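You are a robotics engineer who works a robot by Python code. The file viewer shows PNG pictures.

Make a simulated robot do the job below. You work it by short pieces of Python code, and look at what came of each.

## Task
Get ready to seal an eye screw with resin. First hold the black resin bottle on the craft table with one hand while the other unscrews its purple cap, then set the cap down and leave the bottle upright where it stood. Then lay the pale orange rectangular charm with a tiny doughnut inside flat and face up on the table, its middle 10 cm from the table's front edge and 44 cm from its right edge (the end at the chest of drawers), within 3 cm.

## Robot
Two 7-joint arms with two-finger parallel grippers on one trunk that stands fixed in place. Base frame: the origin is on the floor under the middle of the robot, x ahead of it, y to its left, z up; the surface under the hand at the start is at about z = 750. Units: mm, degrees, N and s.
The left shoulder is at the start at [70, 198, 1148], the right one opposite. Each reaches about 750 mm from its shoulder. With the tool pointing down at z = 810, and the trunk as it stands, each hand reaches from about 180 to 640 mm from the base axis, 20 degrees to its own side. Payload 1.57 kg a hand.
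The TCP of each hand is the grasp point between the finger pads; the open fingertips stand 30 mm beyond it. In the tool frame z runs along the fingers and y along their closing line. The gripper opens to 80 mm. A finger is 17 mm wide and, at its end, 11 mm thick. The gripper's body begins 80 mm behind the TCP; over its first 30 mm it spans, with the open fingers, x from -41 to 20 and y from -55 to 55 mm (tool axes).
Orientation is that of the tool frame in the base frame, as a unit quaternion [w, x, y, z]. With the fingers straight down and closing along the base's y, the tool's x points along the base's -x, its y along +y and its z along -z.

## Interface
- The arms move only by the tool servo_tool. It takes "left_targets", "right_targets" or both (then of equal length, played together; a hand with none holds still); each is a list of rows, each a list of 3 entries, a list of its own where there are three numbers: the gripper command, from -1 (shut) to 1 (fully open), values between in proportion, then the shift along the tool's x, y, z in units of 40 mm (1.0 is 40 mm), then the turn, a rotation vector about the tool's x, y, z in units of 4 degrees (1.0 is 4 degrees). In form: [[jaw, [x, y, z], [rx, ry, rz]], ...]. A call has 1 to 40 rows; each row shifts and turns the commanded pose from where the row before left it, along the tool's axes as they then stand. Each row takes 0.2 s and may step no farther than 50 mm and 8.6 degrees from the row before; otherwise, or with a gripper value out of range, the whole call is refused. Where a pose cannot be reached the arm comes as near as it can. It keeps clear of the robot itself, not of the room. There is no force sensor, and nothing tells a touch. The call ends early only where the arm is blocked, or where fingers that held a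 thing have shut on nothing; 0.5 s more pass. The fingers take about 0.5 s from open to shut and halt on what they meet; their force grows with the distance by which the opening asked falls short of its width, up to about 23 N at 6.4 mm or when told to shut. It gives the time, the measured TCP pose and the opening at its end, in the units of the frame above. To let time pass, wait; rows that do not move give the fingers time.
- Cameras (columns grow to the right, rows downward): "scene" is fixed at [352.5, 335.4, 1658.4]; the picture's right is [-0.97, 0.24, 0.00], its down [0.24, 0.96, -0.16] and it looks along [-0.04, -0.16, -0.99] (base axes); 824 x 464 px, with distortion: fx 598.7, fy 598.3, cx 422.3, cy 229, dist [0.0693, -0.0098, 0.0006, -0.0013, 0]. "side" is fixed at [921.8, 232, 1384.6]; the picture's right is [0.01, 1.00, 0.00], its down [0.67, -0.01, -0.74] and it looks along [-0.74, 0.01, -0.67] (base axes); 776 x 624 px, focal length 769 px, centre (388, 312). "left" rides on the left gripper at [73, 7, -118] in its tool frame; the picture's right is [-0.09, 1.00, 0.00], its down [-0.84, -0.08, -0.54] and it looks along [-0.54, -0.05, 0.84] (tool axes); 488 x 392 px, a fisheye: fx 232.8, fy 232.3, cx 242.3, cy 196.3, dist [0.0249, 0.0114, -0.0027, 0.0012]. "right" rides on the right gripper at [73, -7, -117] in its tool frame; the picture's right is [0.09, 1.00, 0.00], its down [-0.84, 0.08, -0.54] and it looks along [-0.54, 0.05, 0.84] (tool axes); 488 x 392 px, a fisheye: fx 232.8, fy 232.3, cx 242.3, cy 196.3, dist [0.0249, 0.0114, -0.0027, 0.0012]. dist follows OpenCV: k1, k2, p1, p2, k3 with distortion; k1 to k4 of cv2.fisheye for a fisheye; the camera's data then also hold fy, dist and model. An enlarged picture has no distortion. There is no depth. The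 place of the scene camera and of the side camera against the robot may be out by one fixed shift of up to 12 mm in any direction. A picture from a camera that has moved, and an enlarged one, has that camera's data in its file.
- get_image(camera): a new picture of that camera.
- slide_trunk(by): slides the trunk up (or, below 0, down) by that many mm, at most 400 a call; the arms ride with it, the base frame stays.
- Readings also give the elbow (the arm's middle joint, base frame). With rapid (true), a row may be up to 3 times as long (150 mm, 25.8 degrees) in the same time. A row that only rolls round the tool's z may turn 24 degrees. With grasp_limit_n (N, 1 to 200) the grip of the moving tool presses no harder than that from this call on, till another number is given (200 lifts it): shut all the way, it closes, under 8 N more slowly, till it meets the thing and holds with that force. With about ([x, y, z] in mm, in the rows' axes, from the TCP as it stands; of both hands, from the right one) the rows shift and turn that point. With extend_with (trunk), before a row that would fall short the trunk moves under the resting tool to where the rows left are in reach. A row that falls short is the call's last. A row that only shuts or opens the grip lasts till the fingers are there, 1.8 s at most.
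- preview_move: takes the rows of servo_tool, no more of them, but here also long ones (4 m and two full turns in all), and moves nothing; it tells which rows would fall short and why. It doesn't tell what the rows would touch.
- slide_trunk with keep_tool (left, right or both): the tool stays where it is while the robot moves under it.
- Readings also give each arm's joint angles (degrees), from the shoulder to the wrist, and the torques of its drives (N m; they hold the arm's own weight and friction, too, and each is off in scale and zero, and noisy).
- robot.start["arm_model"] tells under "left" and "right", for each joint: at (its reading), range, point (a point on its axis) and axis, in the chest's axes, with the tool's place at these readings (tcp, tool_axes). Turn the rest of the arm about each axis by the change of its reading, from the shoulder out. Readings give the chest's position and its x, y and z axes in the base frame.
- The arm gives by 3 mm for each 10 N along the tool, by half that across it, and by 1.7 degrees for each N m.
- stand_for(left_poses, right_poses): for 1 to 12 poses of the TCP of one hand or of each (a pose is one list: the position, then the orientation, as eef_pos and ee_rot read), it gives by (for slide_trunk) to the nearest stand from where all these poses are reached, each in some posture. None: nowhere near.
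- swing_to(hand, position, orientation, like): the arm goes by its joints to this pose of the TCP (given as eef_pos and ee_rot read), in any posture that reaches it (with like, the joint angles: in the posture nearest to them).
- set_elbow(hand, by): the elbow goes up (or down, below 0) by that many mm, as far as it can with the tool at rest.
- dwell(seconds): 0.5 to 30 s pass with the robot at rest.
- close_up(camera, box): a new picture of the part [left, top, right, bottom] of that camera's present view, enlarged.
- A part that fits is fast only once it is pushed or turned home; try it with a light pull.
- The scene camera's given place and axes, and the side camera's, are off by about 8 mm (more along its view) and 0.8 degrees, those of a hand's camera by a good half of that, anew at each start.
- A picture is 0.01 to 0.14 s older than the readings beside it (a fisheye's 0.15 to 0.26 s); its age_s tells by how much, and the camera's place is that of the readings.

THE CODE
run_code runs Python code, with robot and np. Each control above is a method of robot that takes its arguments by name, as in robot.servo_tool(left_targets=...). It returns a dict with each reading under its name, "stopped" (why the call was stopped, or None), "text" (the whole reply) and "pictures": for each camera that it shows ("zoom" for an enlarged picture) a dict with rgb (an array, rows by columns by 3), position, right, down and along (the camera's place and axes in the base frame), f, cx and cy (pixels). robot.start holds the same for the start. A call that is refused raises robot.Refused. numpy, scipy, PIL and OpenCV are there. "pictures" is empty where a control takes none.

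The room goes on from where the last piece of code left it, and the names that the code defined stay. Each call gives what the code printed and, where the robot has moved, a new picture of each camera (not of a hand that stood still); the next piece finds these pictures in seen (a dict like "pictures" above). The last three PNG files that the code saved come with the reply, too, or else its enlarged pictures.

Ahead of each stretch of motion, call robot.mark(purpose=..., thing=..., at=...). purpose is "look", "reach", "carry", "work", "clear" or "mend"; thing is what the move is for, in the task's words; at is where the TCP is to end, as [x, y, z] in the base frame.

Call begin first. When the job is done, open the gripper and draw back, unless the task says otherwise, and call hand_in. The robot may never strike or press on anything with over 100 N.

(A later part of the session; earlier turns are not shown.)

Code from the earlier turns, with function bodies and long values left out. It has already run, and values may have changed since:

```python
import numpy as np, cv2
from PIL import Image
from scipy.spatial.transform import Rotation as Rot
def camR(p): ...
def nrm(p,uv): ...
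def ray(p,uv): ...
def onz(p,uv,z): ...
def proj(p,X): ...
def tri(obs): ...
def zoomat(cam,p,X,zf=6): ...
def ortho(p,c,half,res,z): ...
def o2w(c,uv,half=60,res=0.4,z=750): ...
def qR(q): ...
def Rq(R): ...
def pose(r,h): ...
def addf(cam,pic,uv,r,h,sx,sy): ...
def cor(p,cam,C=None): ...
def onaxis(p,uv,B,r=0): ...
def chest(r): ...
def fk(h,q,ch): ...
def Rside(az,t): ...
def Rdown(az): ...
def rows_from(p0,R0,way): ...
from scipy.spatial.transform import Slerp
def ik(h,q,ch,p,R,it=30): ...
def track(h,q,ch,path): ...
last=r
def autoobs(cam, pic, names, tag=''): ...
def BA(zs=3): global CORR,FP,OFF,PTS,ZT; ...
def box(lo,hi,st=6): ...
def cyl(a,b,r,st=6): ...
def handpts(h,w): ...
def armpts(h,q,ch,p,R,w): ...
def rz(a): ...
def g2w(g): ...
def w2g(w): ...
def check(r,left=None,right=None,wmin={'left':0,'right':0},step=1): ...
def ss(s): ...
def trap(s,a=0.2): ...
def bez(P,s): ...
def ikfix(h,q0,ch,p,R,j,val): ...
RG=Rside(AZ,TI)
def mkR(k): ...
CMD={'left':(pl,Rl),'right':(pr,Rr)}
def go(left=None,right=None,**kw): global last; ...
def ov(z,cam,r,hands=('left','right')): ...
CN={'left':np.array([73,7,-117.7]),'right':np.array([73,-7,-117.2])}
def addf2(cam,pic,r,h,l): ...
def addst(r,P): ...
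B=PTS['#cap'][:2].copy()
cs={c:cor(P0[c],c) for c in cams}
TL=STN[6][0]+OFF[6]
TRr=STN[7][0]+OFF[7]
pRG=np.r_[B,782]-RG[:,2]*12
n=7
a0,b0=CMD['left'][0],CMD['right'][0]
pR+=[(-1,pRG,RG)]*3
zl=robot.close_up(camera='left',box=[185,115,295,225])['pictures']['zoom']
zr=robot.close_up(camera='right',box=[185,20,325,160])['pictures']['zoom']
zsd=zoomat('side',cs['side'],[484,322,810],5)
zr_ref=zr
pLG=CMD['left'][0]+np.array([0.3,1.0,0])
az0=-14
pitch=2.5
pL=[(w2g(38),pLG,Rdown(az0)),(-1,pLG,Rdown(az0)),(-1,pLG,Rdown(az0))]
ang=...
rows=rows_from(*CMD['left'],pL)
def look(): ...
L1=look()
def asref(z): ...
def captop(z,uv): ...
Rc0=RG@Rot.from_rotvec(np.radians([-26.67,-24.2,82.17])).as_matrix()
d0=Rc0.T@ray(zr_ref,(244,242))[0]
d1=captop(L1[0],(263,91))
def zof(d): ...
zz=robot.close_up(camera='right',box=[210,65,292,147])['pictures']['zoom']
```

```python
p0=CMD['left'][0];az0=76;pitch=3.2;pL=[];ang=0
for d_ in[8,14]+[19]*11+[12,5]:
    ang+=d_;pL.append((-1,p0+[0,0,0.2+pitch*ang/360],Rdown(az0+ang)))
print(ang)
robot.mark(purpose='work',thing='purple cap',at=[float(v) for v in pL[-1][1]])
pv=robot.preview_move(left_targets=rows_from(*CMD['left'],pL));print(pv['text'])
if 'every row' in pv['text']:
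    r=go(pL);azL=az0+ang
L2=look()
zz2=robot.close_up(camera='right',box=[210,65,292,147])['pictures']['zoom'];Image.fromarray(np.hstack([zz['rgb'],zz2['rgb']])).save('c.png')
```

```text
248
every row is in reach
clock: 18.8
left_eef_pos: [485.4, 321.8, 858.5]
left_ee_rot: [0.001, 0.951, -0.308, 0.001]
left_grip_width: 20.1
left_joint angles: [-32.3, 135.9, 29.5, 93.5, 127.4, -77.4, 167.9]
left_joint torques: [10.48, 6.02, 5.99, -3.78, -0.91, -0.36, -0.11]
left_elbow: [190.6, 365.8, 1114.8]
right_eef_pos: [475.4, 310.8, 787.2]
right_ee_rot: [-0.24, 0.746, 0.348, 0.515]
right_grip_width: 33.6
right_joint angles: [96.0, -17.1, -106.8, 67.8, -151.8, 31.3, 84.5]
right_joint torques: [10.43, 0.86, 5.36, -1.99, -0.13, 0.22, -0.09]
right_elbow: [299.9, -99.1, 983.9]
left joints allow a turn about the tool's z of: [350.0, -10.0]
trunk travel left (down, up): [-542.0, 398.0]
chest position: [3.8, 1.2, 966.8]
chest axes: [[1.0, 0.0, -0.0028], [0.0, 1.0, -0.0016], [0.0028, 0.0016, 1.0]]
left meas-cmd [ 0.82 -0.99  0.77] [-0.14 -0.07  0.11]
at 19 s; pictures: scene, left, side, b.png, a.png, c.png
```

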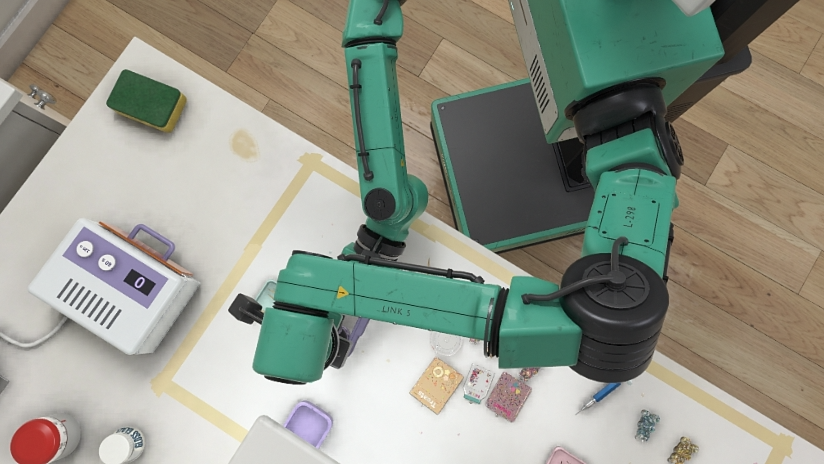

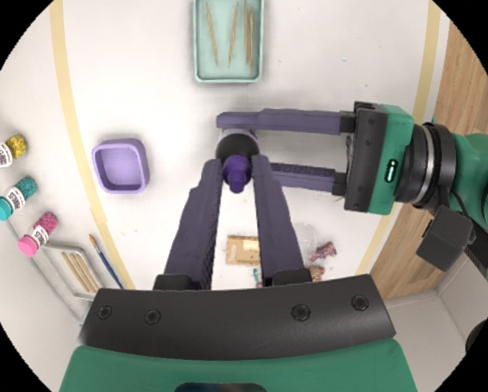

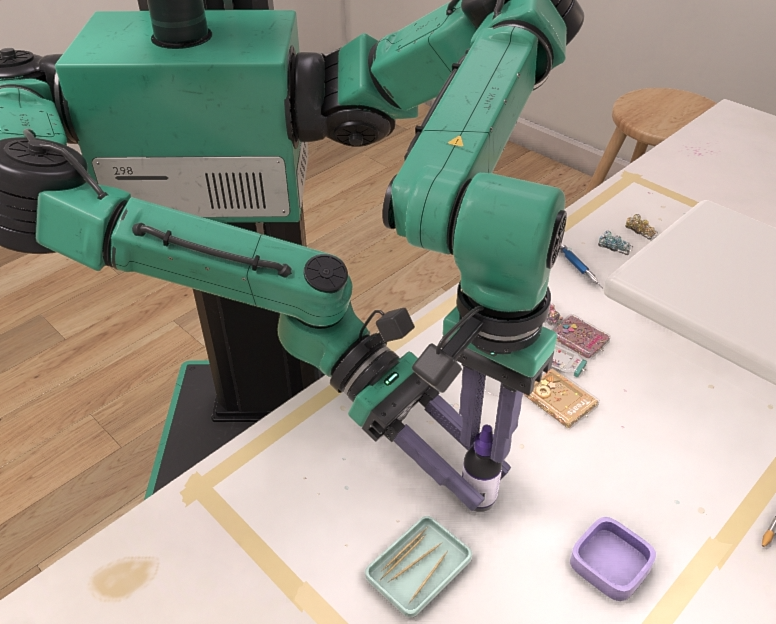

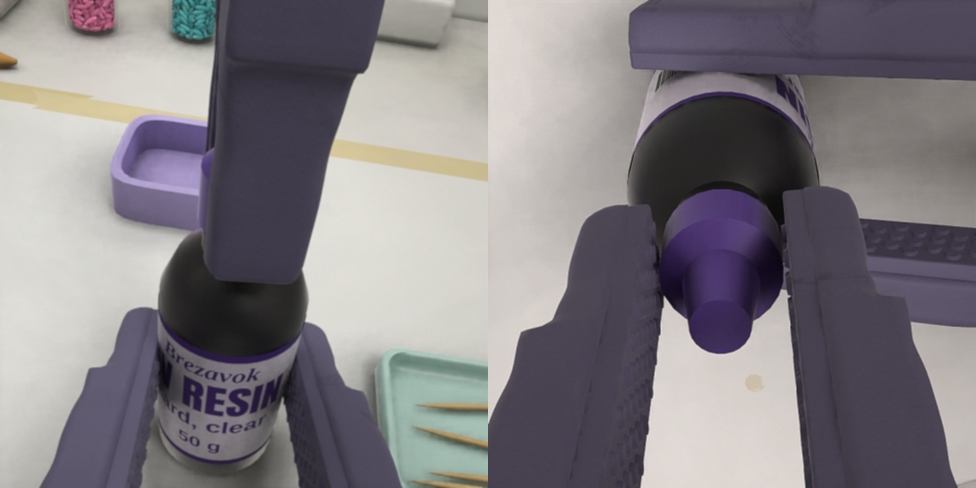

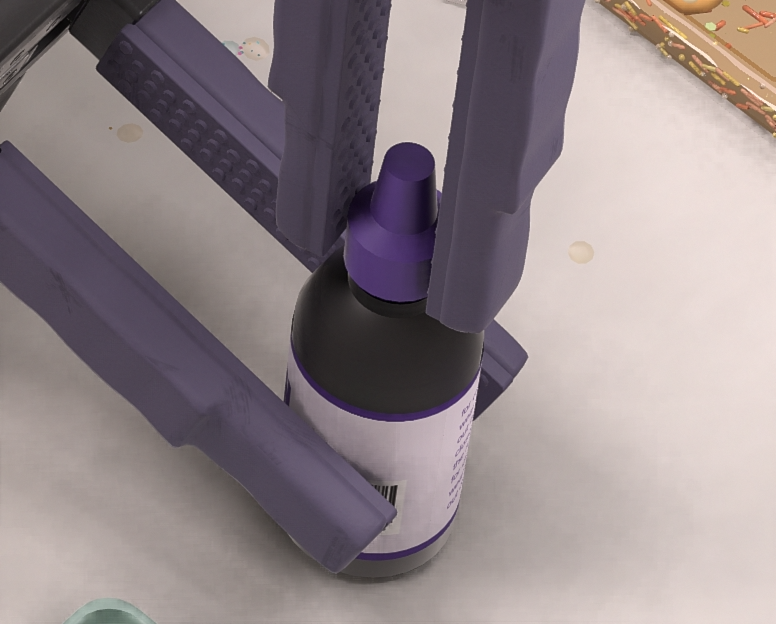

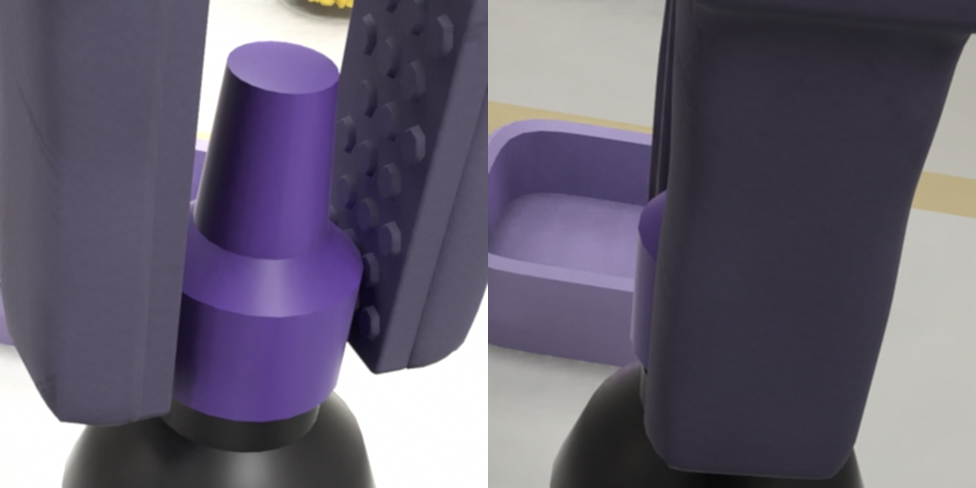

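```python
p0,R0=CMD['left']
robot.mark(purpose='work',thing='purple cap',at=[float(v) for v in p0+[0,0,4]])
r=go([(-1,p0+[0,0,2],R0),(-1,p0+[0,0,4],R0)])
L3=look()
Image.fromarray(np.hstack([L2[1]['rgb'][:,200:620],L3[1]['rgb'][:,200:620]])).save('a.png')
```

```text
clock: 19.5
left_eef_pos: [484.9, 322.6, 860.4]
left_ee_rot: [0.0, 0.951, -0.31, 0.001]
left_grip_width: 20.1
left_joint angles: [-32.1, 135.9, 29.6, 93.4, 127.5, -77.7, 167.7]
left_joint torques: [13.84, 6.89, 7.55, -4.67, -1.22, -0.47, -0.09]
left_elbow: [192.2, 362.8, 1117.3]
right_eef_pos: [476.3, 311.0, 789.3]
right_ee_rot: [-0.241, 0.746, 0.349, 0.515]
right_grip_width: 33.6
right_joint angles: [96.1, -17.0, -106.6, 67.9, -151.9, 31.5, 84.5]
right_joint torques: [8.27, 1.29, 3.01, -0.65, 0.41, 0.48, -0.05]
right_elbow: [299.9, -99.1, 983.9]
left joints allow a turn about the tool's z of: [350.0, -10.0]
trunk travel left (down, up): [-542.0, 398.0]
chest position: [3.8, 1.4, 966.8]
chest axes: [[1.0, 0.0, -0.0028], [0.0, 1.0, -0.0018], [0.0028, 0.0018, 1.0]]
left meas-cmd [ 0.32 -0.19 -1.33] [-0.04 -0.11 -0.11]
at 19 s; pictures: scene, side, b.png, a.png
```

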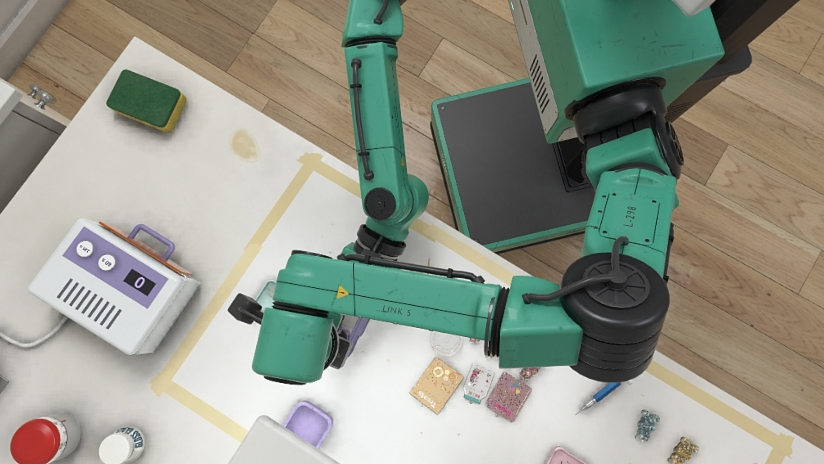

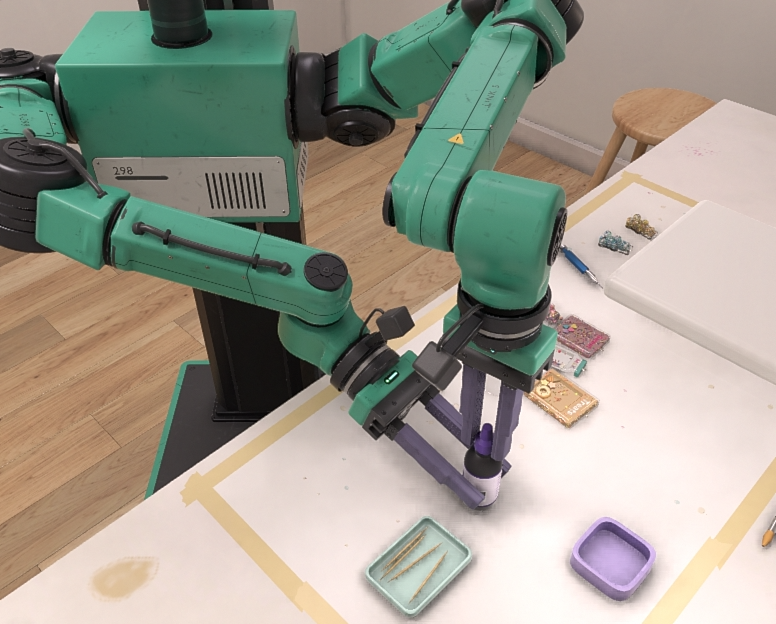

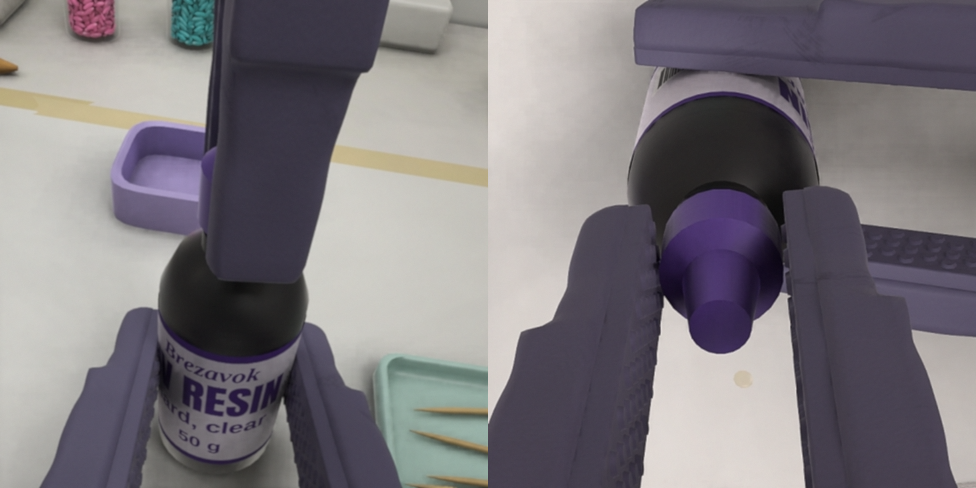

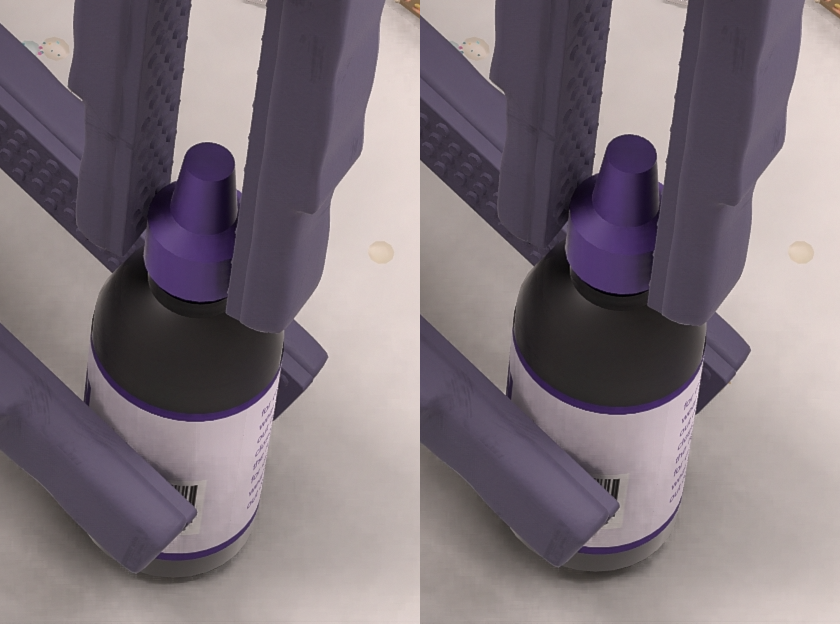

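```python
pB=p0+np.array([0,-0.3,-0.2])
robot.mark(purpose='reach',thing='purple cap',at=[float(v) for v in pB])
pL=[(-1,pB+[0,0,1.5],R0),(-1,pB,R0),(w2g(38),pB,R0)];ang=0
for d_ in[8,16]+[23.5]*12+[17,9]:
    ang+=d_;pL.append((w2g(38),pB,Rdown(azL-ang)))
print(ang)
pv=robot.preview_move(left_targets=rows_from(*CMD['left'],pL));print(pv['text'])
if 'every row' in pv['text']:
    r=go(pL);azL-=ang
L4=look()
```

```text
332.0
every row is in reach
clock: 23.9
left_eef_pos: [485.5, 324.1, 858.7]
left_ee_rot: [0.001, 0.998, -0.068, 0.0]
left_grip_width: 38.3
left_joint angles: [-50.8, 121.5, 59.1, 95.2, 109.4, -91.8, -156.3]
left_joint torques: [9.74, 5.22, 7.0, -1.85, -0.63, -0.06, -0.08]
left_elbow: [199.4, 401.3, 1052.7]
right_eef_pos: [476.0, 311.7, 786.6]
right_ee_rot: [-0.239, 0.747, 0.348, 0.513]
right_grip_width: 33.6
right_joint angles: [96.1, -17.1, -106.9, 67.6, -151.2, 31.2, 84.1]
right_joint torques: [10.6, 0.22, 6.08, -1.21, -0.25, -0.05, -0.02]
right_elbow: [302.1, -97.3, 983.5]
left joints allow a turn about the tool's z of: [10.0, -340.0]
trunk travel left (down, up): [-542.0, 398.0]
chest position: [3.7, 1.4, 966.5]
chest axes: [[1.0, 0.0, -0.0027], [0.0, 1.0, -0.0018], [0.0027, 0.0018, 1.0]]
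left meas-cmd [0.92 1.61 1.17] [-0.11  0.01  0.2 ]
at 24 s; pictures: scene, left, side, b.png, a.png
```

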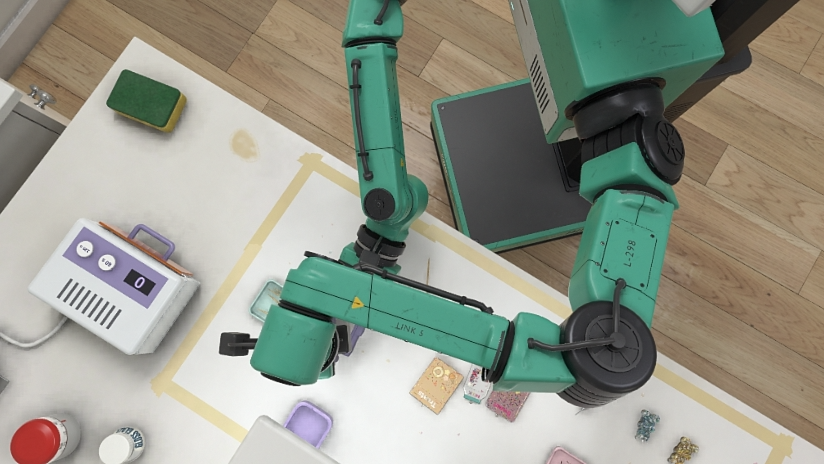

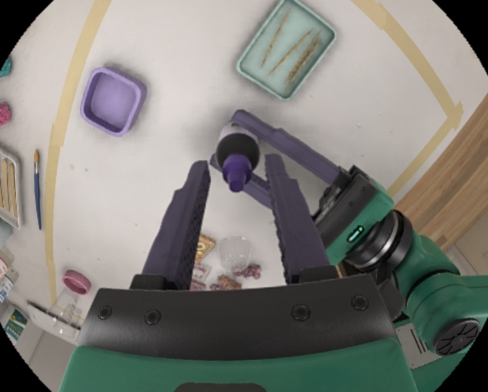

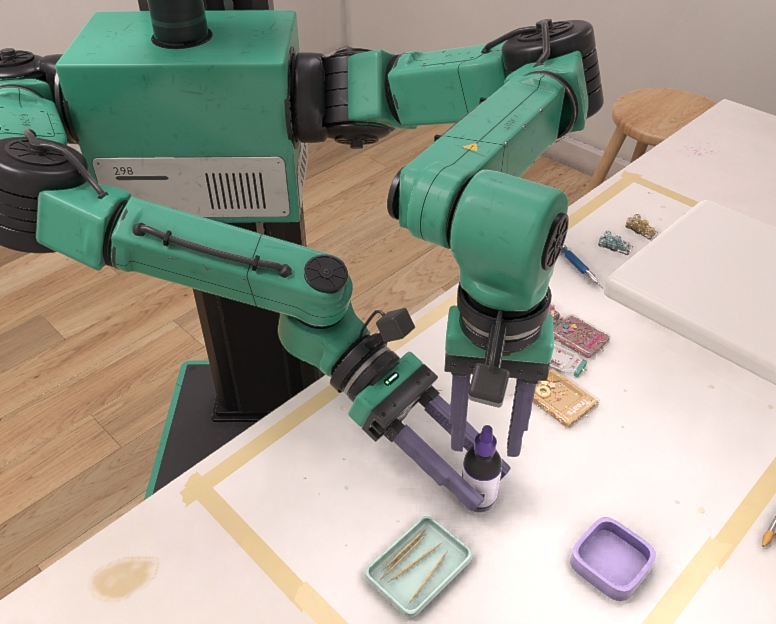

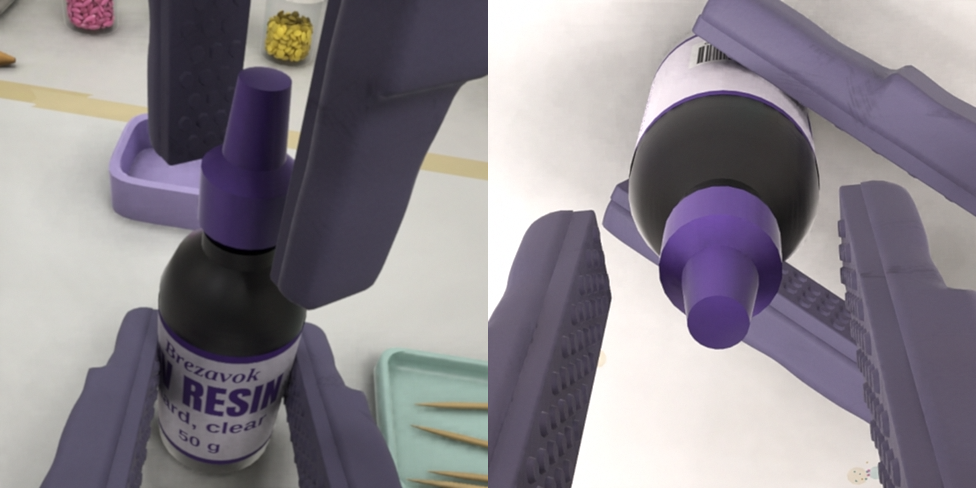

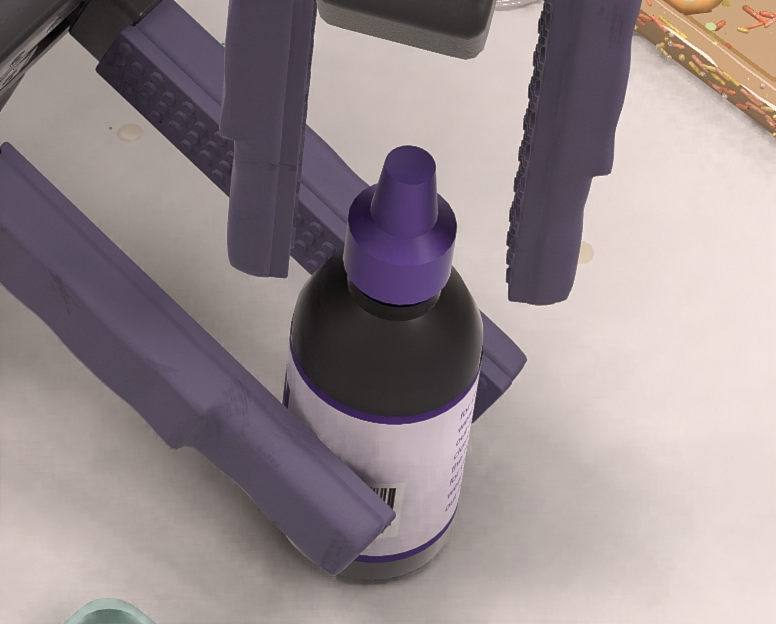

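```python
p0,R0=CMD['left'];pitch=2.7
pL=[(-1,p0,R0)];ang=0
ds=[6,13]+[19.5]*10+[11,5]
for i,d_ in enumerate(ds):
    ang+=d_;pL.append((-1,p0+[0,0,pitch*ang/360+max(0,i-len(ds)+3)*1.5],Rdown(azL+ang)))
robot.mark(purpose='work',thing='purple cap',at=[float(v) for v in pL[-1][1]])
r=go(pL);azL+=ang;print(azL)
L5=look()
Image.fromarray(np.hstack([L4[1]['rgb'][:,200:620],L5[1]['rgb'][:,200:620]])).save('a.png')
```

```text
clock: 27.6
left_eef_pos: [484.5, 322.2, 862.4]
left_ee_rot: [0.003, -0.36, 0.933, -0.003]
left_grip_width: 18.7
left_joint angles: [-35.4, 130.5, 36.8, 94.6, 121.5, -81.8, 69.3]
left_joint torques: [9.76, 5.37, 6.48, -3.0, -0.67, -0.05, -0.12]
left_elbow: [187.7, 377.0, 1098.0]
right_eef_pos: [475.9, 311.8, 786.6]
right_ee_rot: [-0.239, 0.747, 0.348, 0.513]
right_grip_width: 33.6
right_joint angles: [95.9, -17.2, -107.0, 67.5, -151.4, 31.2, 84.3]
right_joint torques: [10.49, 0.45, 6.34, -1.09, -0.16, -0.05, -0.05]
right_elbow: [302.1, -97.3, 983.5]
left joints allow a turn about the tool's z of: [240.0, -110.0]
trunk travel left (down, up): [-542.0, 398.0]
chest position: [2.2, 2.0, 967.3]
chest axes: [[1.0, 0.0, -0.0026], [0.0, 1.0, -0.0018], [0.0026, 0.0018, 1.0]]
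left meas-cmd [-0.08 -0.29  0.15] [-0.2  -0.44  0.2 ]
222.0
at 28 s; pictures: scene, left, side, b.png, a.png
```

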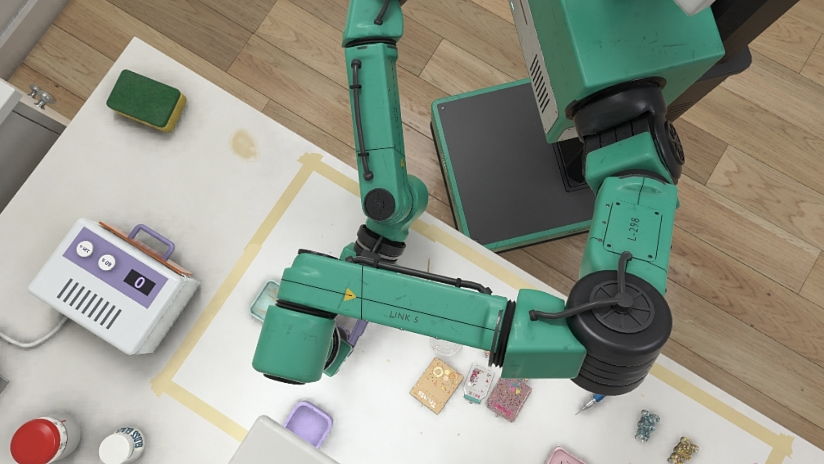

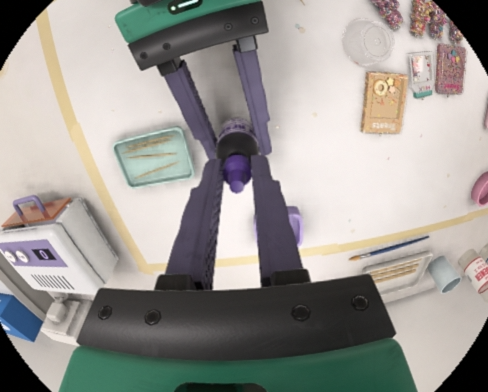

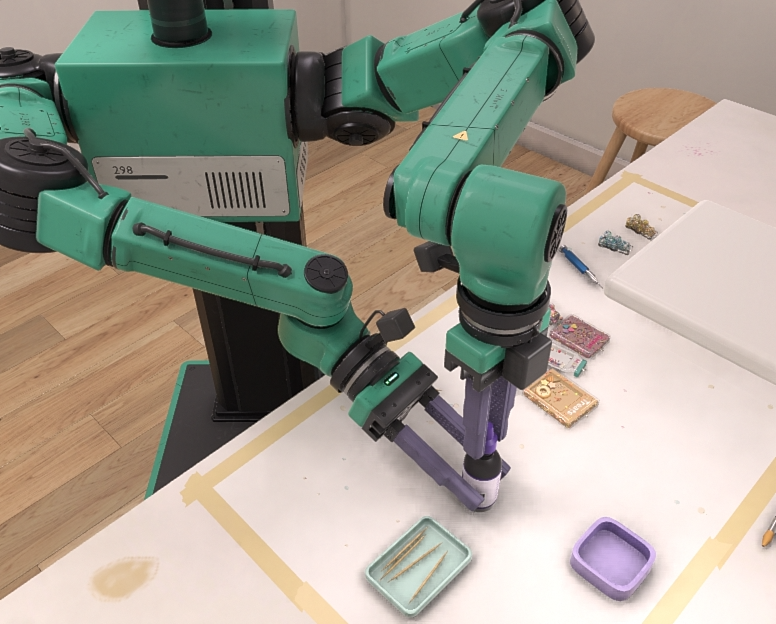

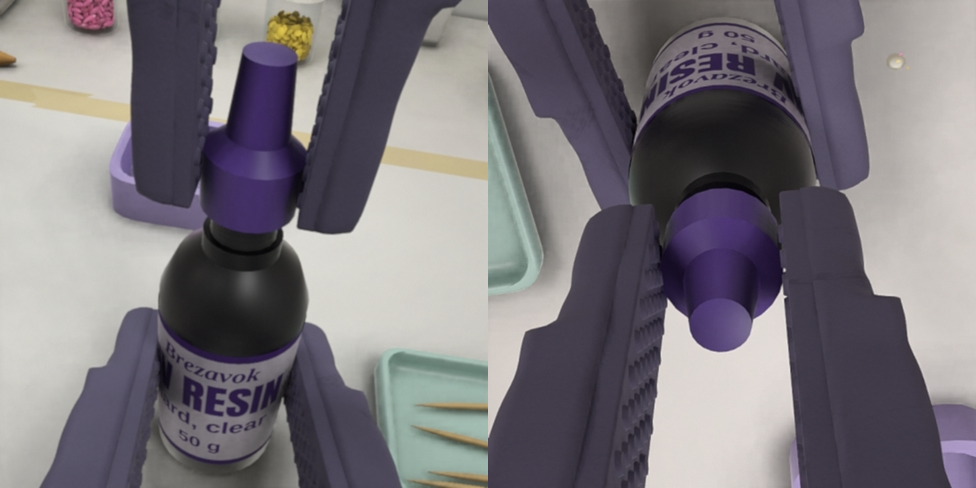

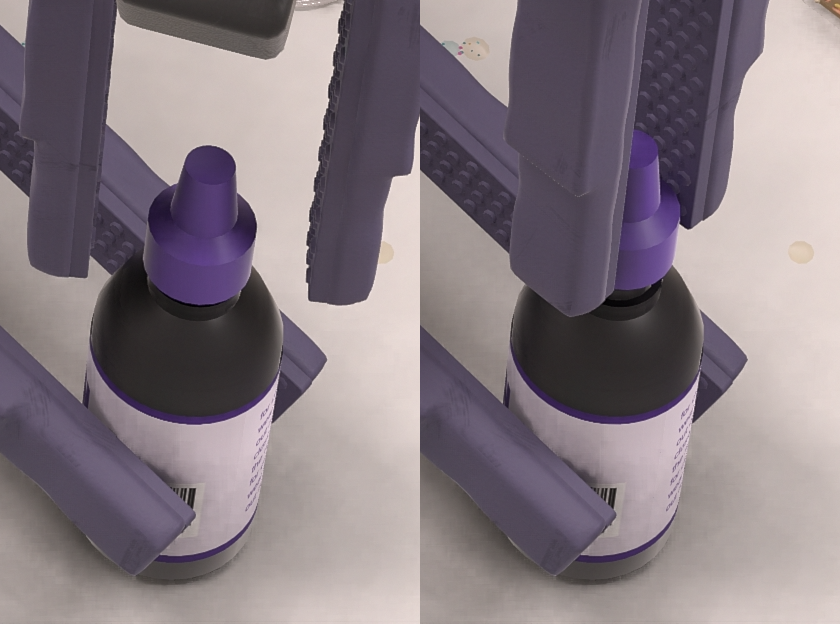

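```python
def resample(P,n,a=0.25):
    P=np.array(P);L=np.r_[0,np.cumsum(np.linalg.norm(np.diff(P,axis=0),axis=1))]
    return [np.array([np.interp(trap(i/n,a)*L[-1],L,P[:,k]) for k in range(3)]) for i in range(1,n+1)]
def curve(*P): return [bez(P,s) for s in np.linspace(0,1,30)]
p0,R0=CMD['left'];pC=np.array([424,374,781.2])
up=np.r_[p0[:2],886]
pts=[p0+[0,0,5],p0+[0,0,14],up]+resample(curve(up,up+[0,0,22],np.r_[pC[:2],915],np.r_[pC[:2],845])+[pC+[0,0,6]],9,0.2)+[pC+[0,0,2],pC]
pL=[(-1,p,R0) for p in pts];print(np.array(pts))
check(last,pL,None,wmin={'left':19,'right':36})
robot.mark(purpose='carry',thing='purple cap',at=[float(v) for v in pC])
pv=robot.preview_move(left_targets=rows_from(*CMD['left'],pL));print(pv['text'])
```

```text
[[484.58 322.49 867.25]
 [484.58 322.49 876.25]
 [484.58 322.49 886.  ]
 [482.74 324.06 892.31]
 [468.93 335.8  900.66]
 [450.28 351.65 898.57]
 [434.5  365.07 885.5 ]
 [425.73 372.53 863.84]
 [424.   374.   839.24]
 [424.   374.   814.46]
 [424.   374.   794.08]
 [424.   374.   787.2 ]
 [424.   374.   783.2 ]
 [424.   374.   781.2 ]]
{'left-table': (1.2, 13), 'left-lamp': (31.7, 8), 'left-bottle': (1.3, 0), 'left-cup': (48.5, 13), 'right-table': (17.9, 13), 'right-tray': (21.2, 0), 'right-bottle': (0.5, 13), 'right-cup': (69.7, 0), 'right-dish': (74.5, 13), 'arms': (19.3, 12)}
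left q end [-26.47 110.38  21.94 110.74 105.12 -78.21  69.61] min [-36.2  110.38  21.94  90.29 105.12 -90.26  66.72] max [-19.96 132.32  38.68 110.74 123.7  -78.21  69.61]
right q end [  95.86  -17.74 -107.21   66.24 -150.73   30.47   83.78] min [  95.86  -17.74 -107.21   66.24 -150.73   30.47   83.78] max [  95.86  -17.74 -107.21   66.24 -150.73   30.47   83.78]
every row is in reach
at 28 s; pictures: scene, side
```

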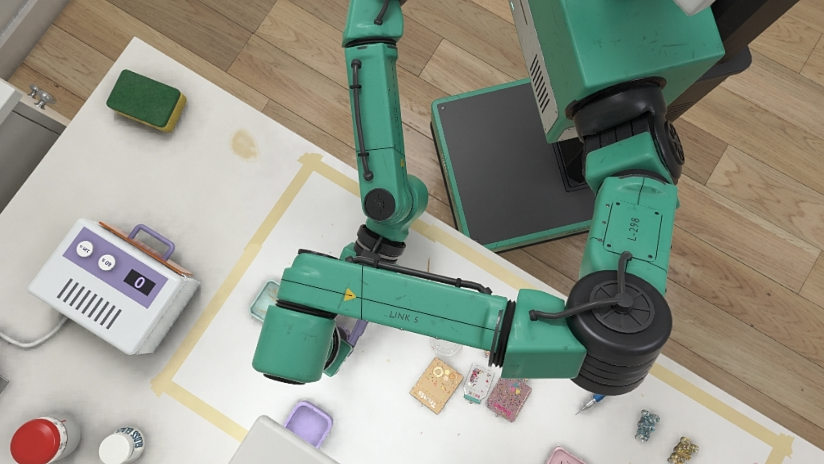

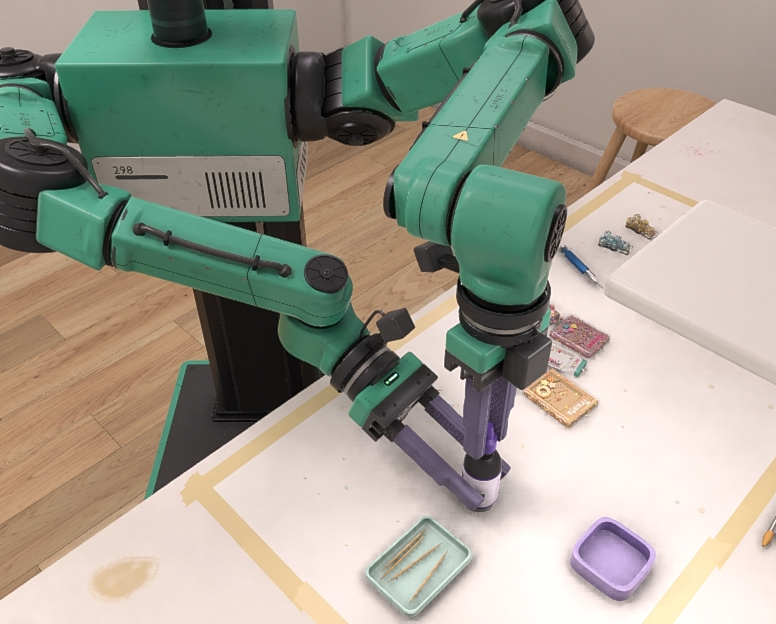

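```python
r=go(pL)
a=zoomat('side',cs['side'],[440,360,790],5);pr_=robot.get_image(camera='right')['pictures']['right'];b=zoomat('right',cor(pr_,'right'),[424,374,760],5);c=robot.close_up(camera='left',box=[185,115,295,225])['pictures']['zoom']
Image.fromarray(np.hstack([b['rgb'],c['rgb']])).save('b.png');Image.fromarray(a['rgb']).save('a.png')
```

```text
clock: 29.5
left_eef_pos: [429.6, 368.2, 872.2]
left_ee_rot: [0.001, -0.36, 0.933, -0.002]
left_grip_width: 0.1
left_joint angles: [-19.5, 115.6, 28.4, 105.5, 114.8, -89.6, 68.2]
left_joint torques: [7.52, 8.56, 7.05, -2.44, -0.6, -0.05, -0.1]
left_elbow: [132.4, 417.9, 1073.3]
right_eef_pos: [476.2, 311.5, 786.6]
right_ee_rot: [-0.239, 0.747, 0.348, 0.513]
right_grip_width: 33.6
right_joint angles: [95.9, -17.1, -107.0, 67.5, -151.4, 31.2, 84.2]
right_joint torques: [10.61, -0.09, 6.09, -1.41, -0.32, -0.09, -0.07]
right_elbow: [299.5, -101.0, 984.6]
left joints allow a turn about the tool's z of: [240.0, -120.0]
trunk travel left (down, up): [-542.0, 398.0]
chest position: [2.2, 2.1, 967.3]
chest axes: [[1.0, -0.0001, -0.0026], [0.0001, 1.0, -0.0018], [0.0026, 0.0018, 1.0]]
stopped in row 8 (left hand): the held thing left the tool; the commanded pose is now the measured one
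left meas-cmd [ 5.6 -5.8 91. ] [-0.17 -0.19  0.2 ]
STOPPED stopped in row 8 (left hand): the held thing left the tool; the commanded pose is now the measured one
at 30 s; pictures: scene, left, side, b.png, a.png
```

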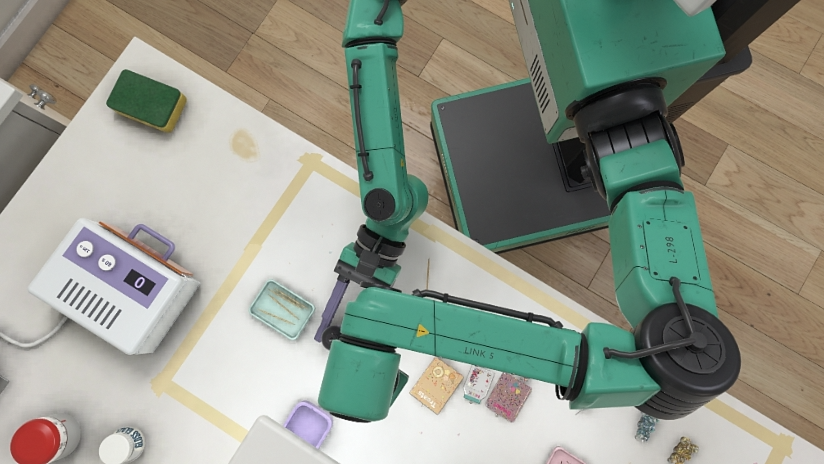

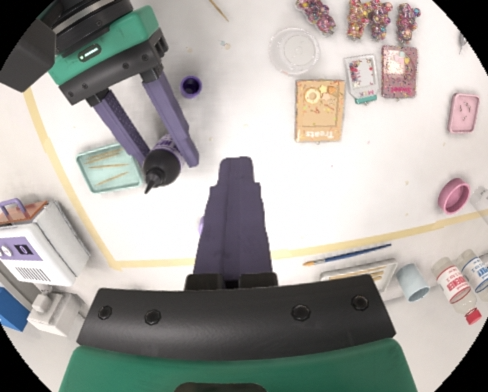

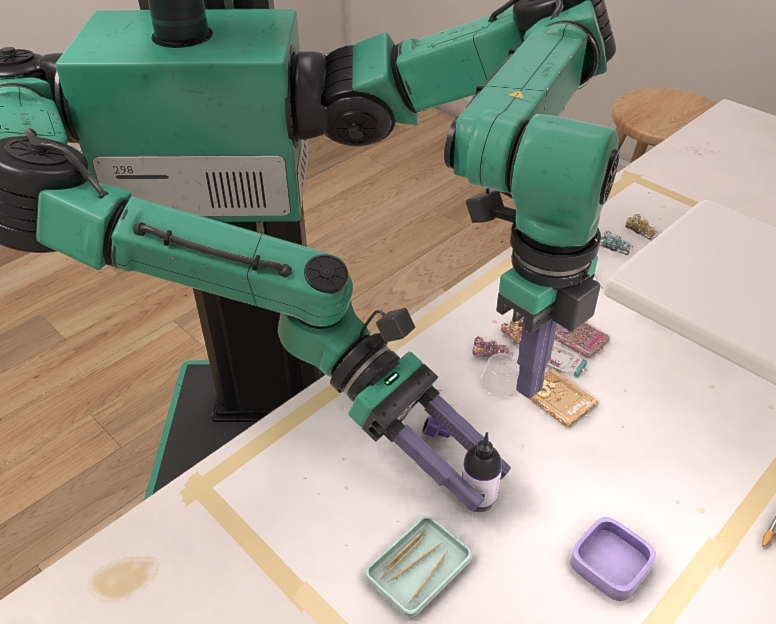

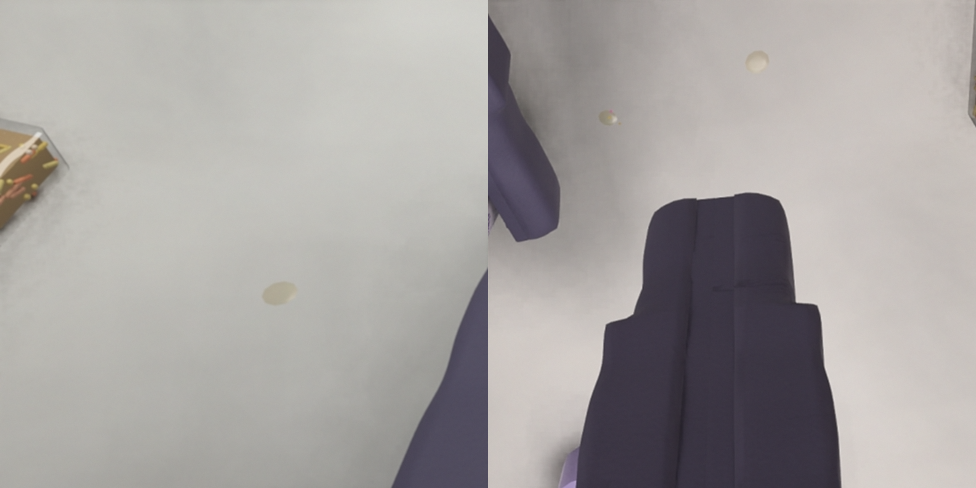

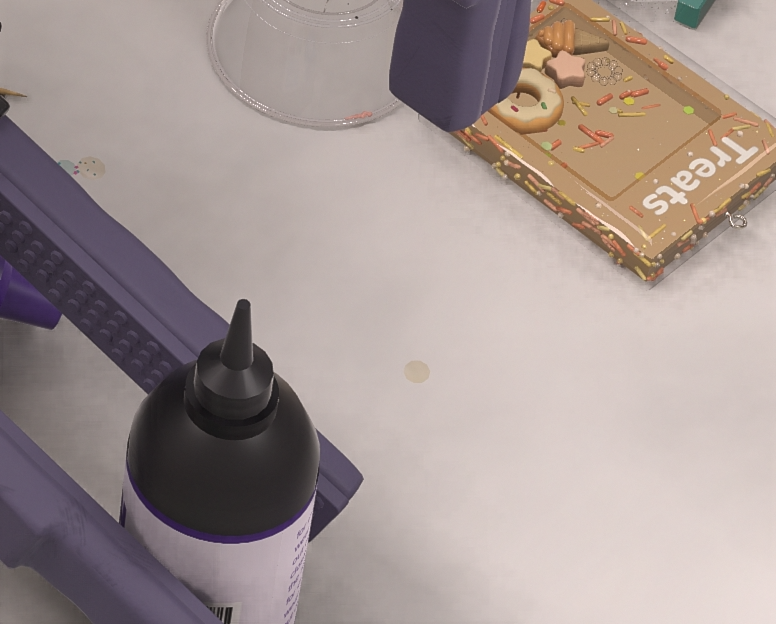

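```python
Xc=onz(cs['side'],(435,427),759);print(Xc)
pl_=robot.get_image(camera='left')['pictures']['left'];pr_=robot.get_image(camera='right')['pictures']['right']
a=zoomat('side',cs['side'],Xc,6);b=zoomat('left',cor(pl_,'left'),Xc,6);c=zoomat('right',cor(pr_,'right'),Xc,4)
Image.fromarray(np.hstack([b['rgb'],c['rgb']])).save('b.png');Image.fromarray(a['rgb']).save('a.png');Image.fromarray(pr_['rgb']).save('c.png')
```

```text
[403.41 283.62 759.  ]
at 30 s; pictures: b.png, a.png, c.png
```

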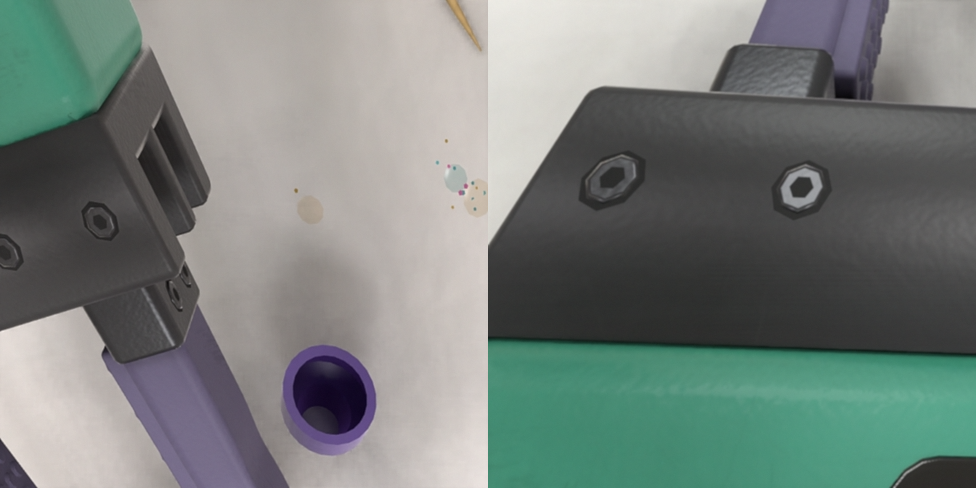

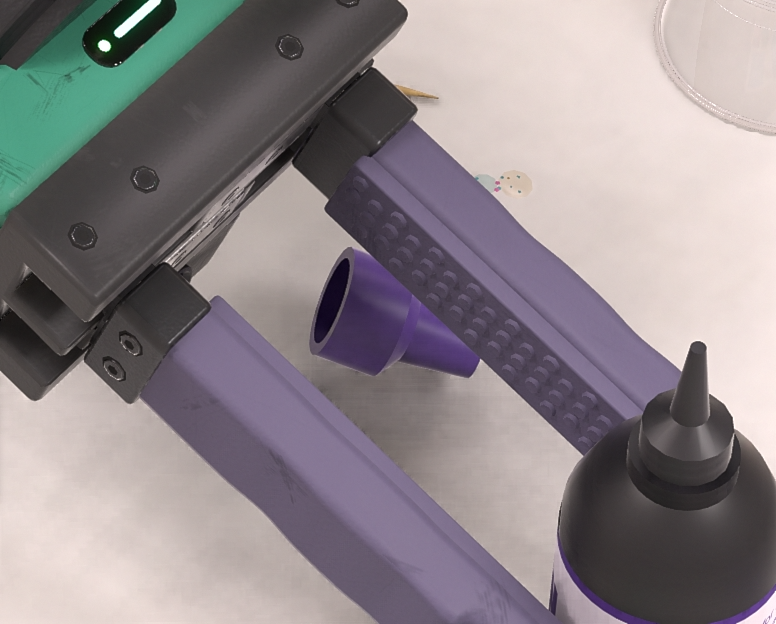

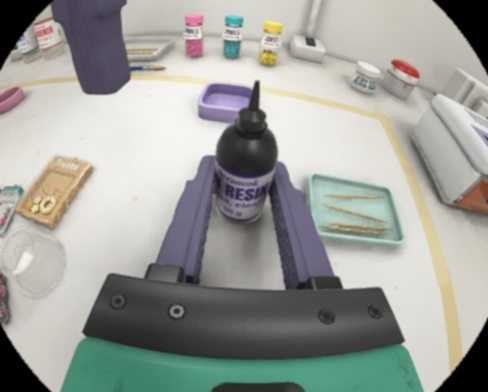

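```python
robot.mark(purpose='mend',thing='purple cap',at=[float(v) for v in CMD['left'][0]])
r=robot.dwell(seconds=1.0);last=r;print(r['clock'])
pl_=robot.get_image(camera='left')['pictures']['left']
a=zoomat('side',cs['side'],Xc,4);b=zoomat('left',cor(pl_,'left'),Xc,3)
Image.fromarray(b['rgb']).save('b.png');Image.fromarray(a['rgb']).save('a.png')
```

```text
30.5
at 30 s; pictures: scene, side, b.png, a.png
```

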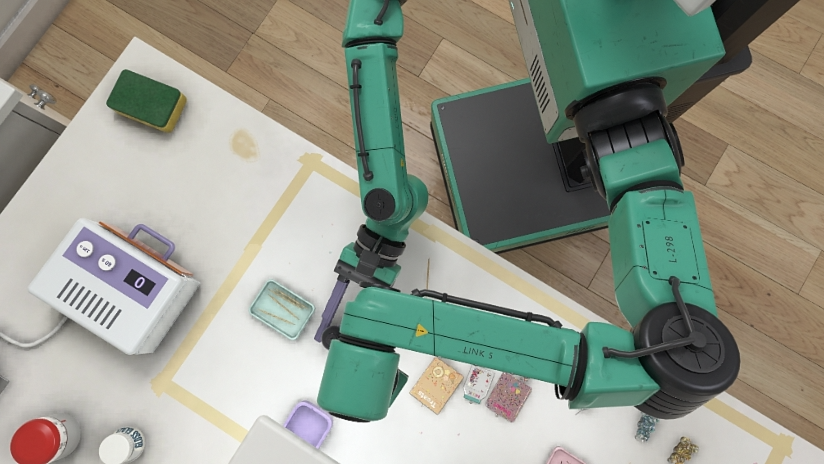

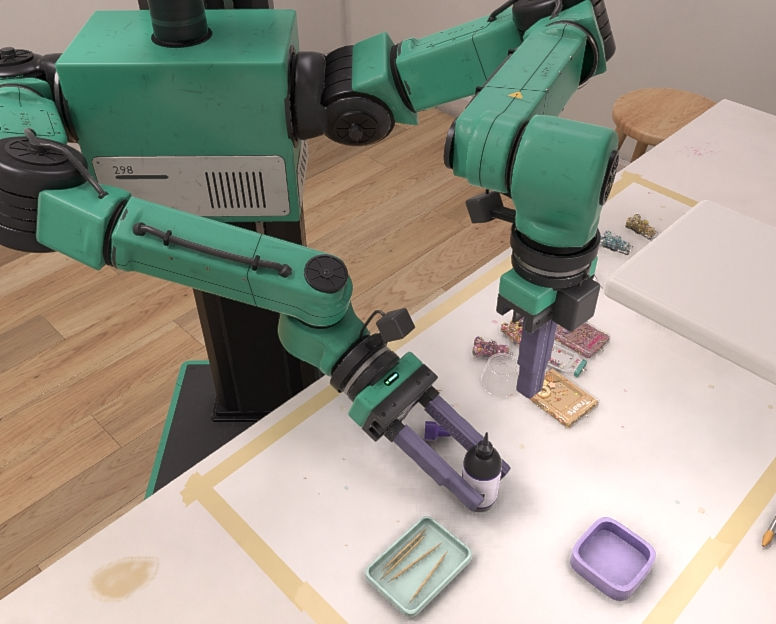

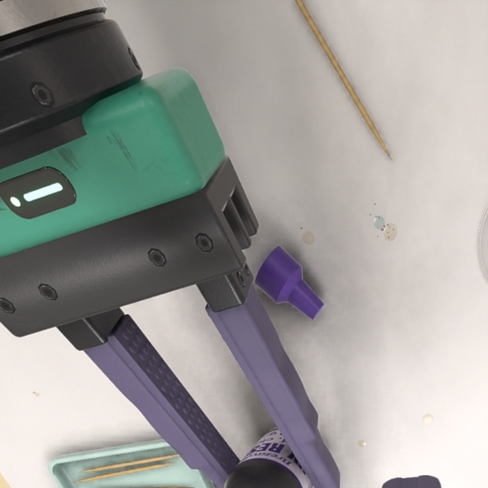

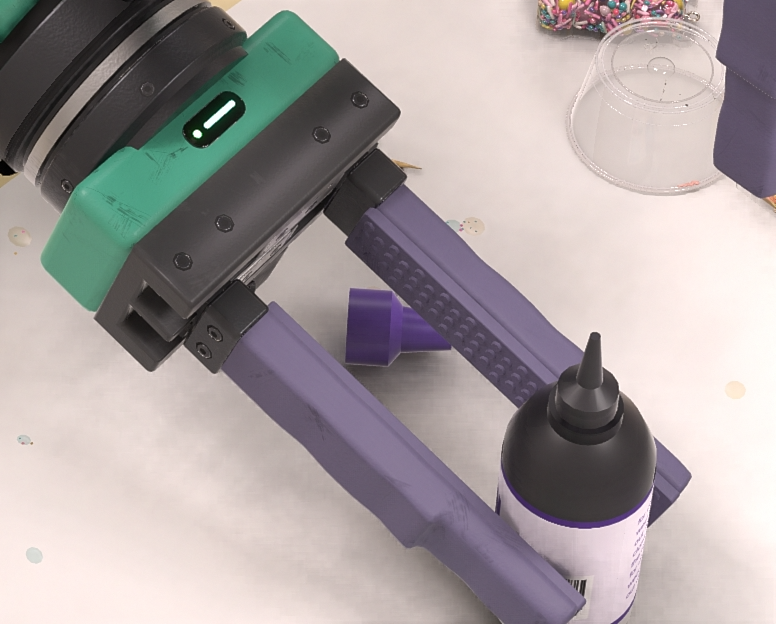

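```python
a=zoomat('side',cs['side'],Xc,6);b=zoomat('left',cor(pl_,'left'),Xc,6)
def capmask(z):
    im=z['rgb'].astype(float);return ((im[...,2]>1.55*im[...,1])&(im[...,2]>40)).astype(np.uint8)
def capdraw(z,cam,o,ax,off=(0,0,0)):
    c=cor(z,cam);c['position']=c['position']+off;im=z['rgb'].copy()
    u=np.cross(ax,[0.1,0.2,1]);u/=np.linalg.norm(u);v=np.cross(ax,u);th=np.linspace(0,6.283,40)
    for h_,r_ in[(0,9.8),(12,9.8),(14.7,5.9),(27,4.4)]:
        P=o+ax*h_+r_*(np.outer(np.cos(th),u)+np.outer(np.sin(th),v))
        cv2.polylines(im,[np.round(proj(c,P)).astype(np.int32)],True,(0,255,0),1)
    return im
Image.fromarray(b['rgb']).save('b.png');Image.fromarray(a['rgb']).save('a.png')
print(proj(cor(b,'left'),PTS['c']),proj(cor(b,'left'),PTS['d']),proj(cor(a,'side'),PTS['d']))
```

```text
[298.55 209.03] [444.66 176.61] [481.67 183.86]
at 30 s; pictures: b.png, a.png
```

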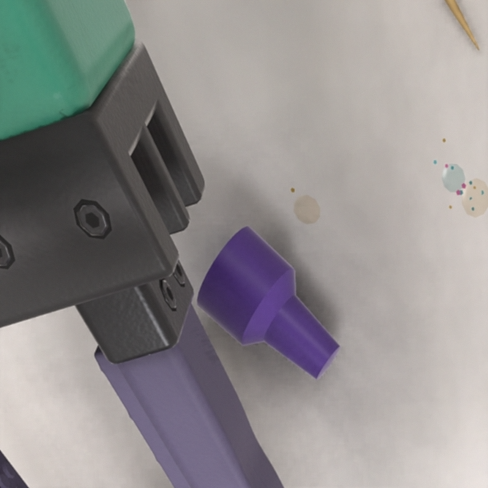

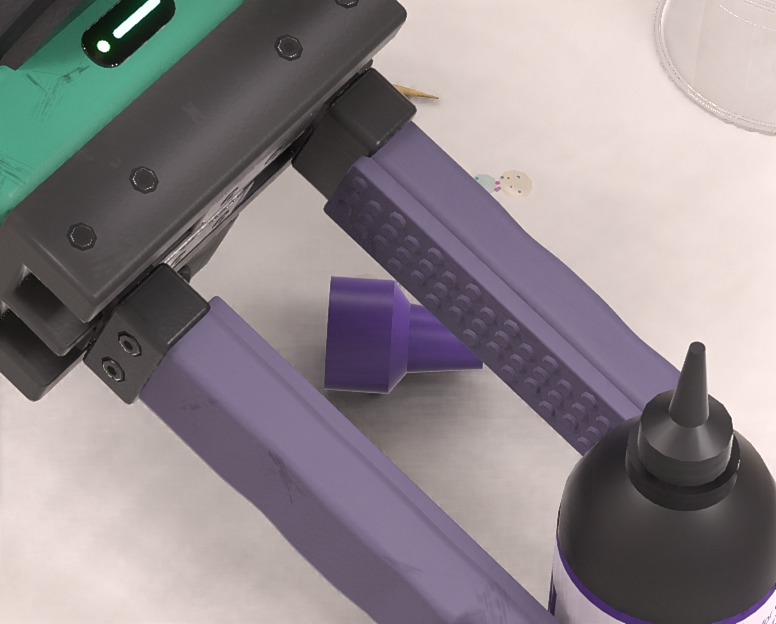

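```python
cb=cor(b,'left');off=(PTS['c']-onz(cb,(307,209),ZT)+PTS['d']-onz(cb,(453,178),ZT))/2;off[2]=0;cb['position']=cb['position']+off;ca=cor(a,'side')
print(off,tri([(ca,(328,331)),(cb,(222,265))]),onz(ca,(328,331),759.5),onz(cb,(222,265),759.5),onz(cb,(329,362),759.5),onz(ca,(409,339),759.5))
O=onz(ca,(328,331),759.5);tip=onz(cb,(329,362),759.5);cax=tip-onz(cb,(222,265),759.5);print(np.linalg.norm(cax));cax/=np.linalg.norm(cax);caz=np.degrees(np.arctan2(cax[1],cax[0]));print(caz)
LEAN=35
def pickpose(O,caz):
    R=Rside(caz,90+LEAN);ax=np.array([np.cos(np.radians(caz)),np.sin(np.radians(caz)),0])
    c1_=O+ax*(1.8+16.4*np.cos(np.radians(LEAN)));c1_[2]=ZT+1.6
    return c1_-R@[8.2,0,29.8],R
pP,RP=pickpose(O,caz);print(pP,RP, pP+RP@[-8.2,0,29.8]-O)
def placepose(Cxy,az):
    R=Rside(az,LEAN);return np.r_[Cxy,ZT]-R@(RP.T@(O-pP)),R
def slerp(Ra,Rb,s): return Slerp([0,1],Rot.from_matrix([Ra,Rb]))(float(np.clip(s,0,1))).as_matrix()
pl0=(pose(last,'left')[0]+np.array([429.6,368.2,872.2])+pl_['position']+off-pose(last,'left')[1]@CN['left'])/3;print(pl0)
CMD['left']=(pl0,pose(last,'left')[1])
b0=CMD['right'][0];pRend=np.array([480,-20,870.]);RRend=Rside(30,35)
n=18
ptsR=resample([b0]+curve(b0-RG[:,2]*50,b0-RG[:,2]*130,[440,90,860],pRend),n,0.35)
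pathR=[(w2g(60),b0,RG)]+[(w2g(60),p,slerp(RG,RRend,ss((i-6)/(n-7)))) for i,p in enumerate(ptsR)]
pPre=pP-RP[:,2]*40
pathL=[]
for i in range(n+1):
    s=trap((i-6)/(n-6),0.25)
    pathL.append((w2g(40) if i>6 else -1,bez([pl0,pPre-RP[:,2]*35,pPre],s),slerp(CMD['left'][1],RP,s)))
print(np.degrees(Rot.from_matrix(CMD['left'][1].T@RP).magnitude()))
```

```text
[ 0.97 -1.54  0.  ] (array([407.88, 272.54, 759.6 ]), [0.5, 0.5]) [407.99 272.97 759.5 ] [407.78 272.06 759.5 ] [410.32 299.42 759.5 ] [409.91 286.94 759.5 ]
27.477165978880645
84.70469280344322
[410.36 298.47 780.44] [[ 0.08  1.   -0.05]
 [ 0.82 -0.09 -0.57]
 [-0.57  0.   -0.82]] [0.17 1.79 1.24]
[429.49 368.09 872.13]
139.49764160128808
at 30 s; pictures: none, as the robot has not moved
```

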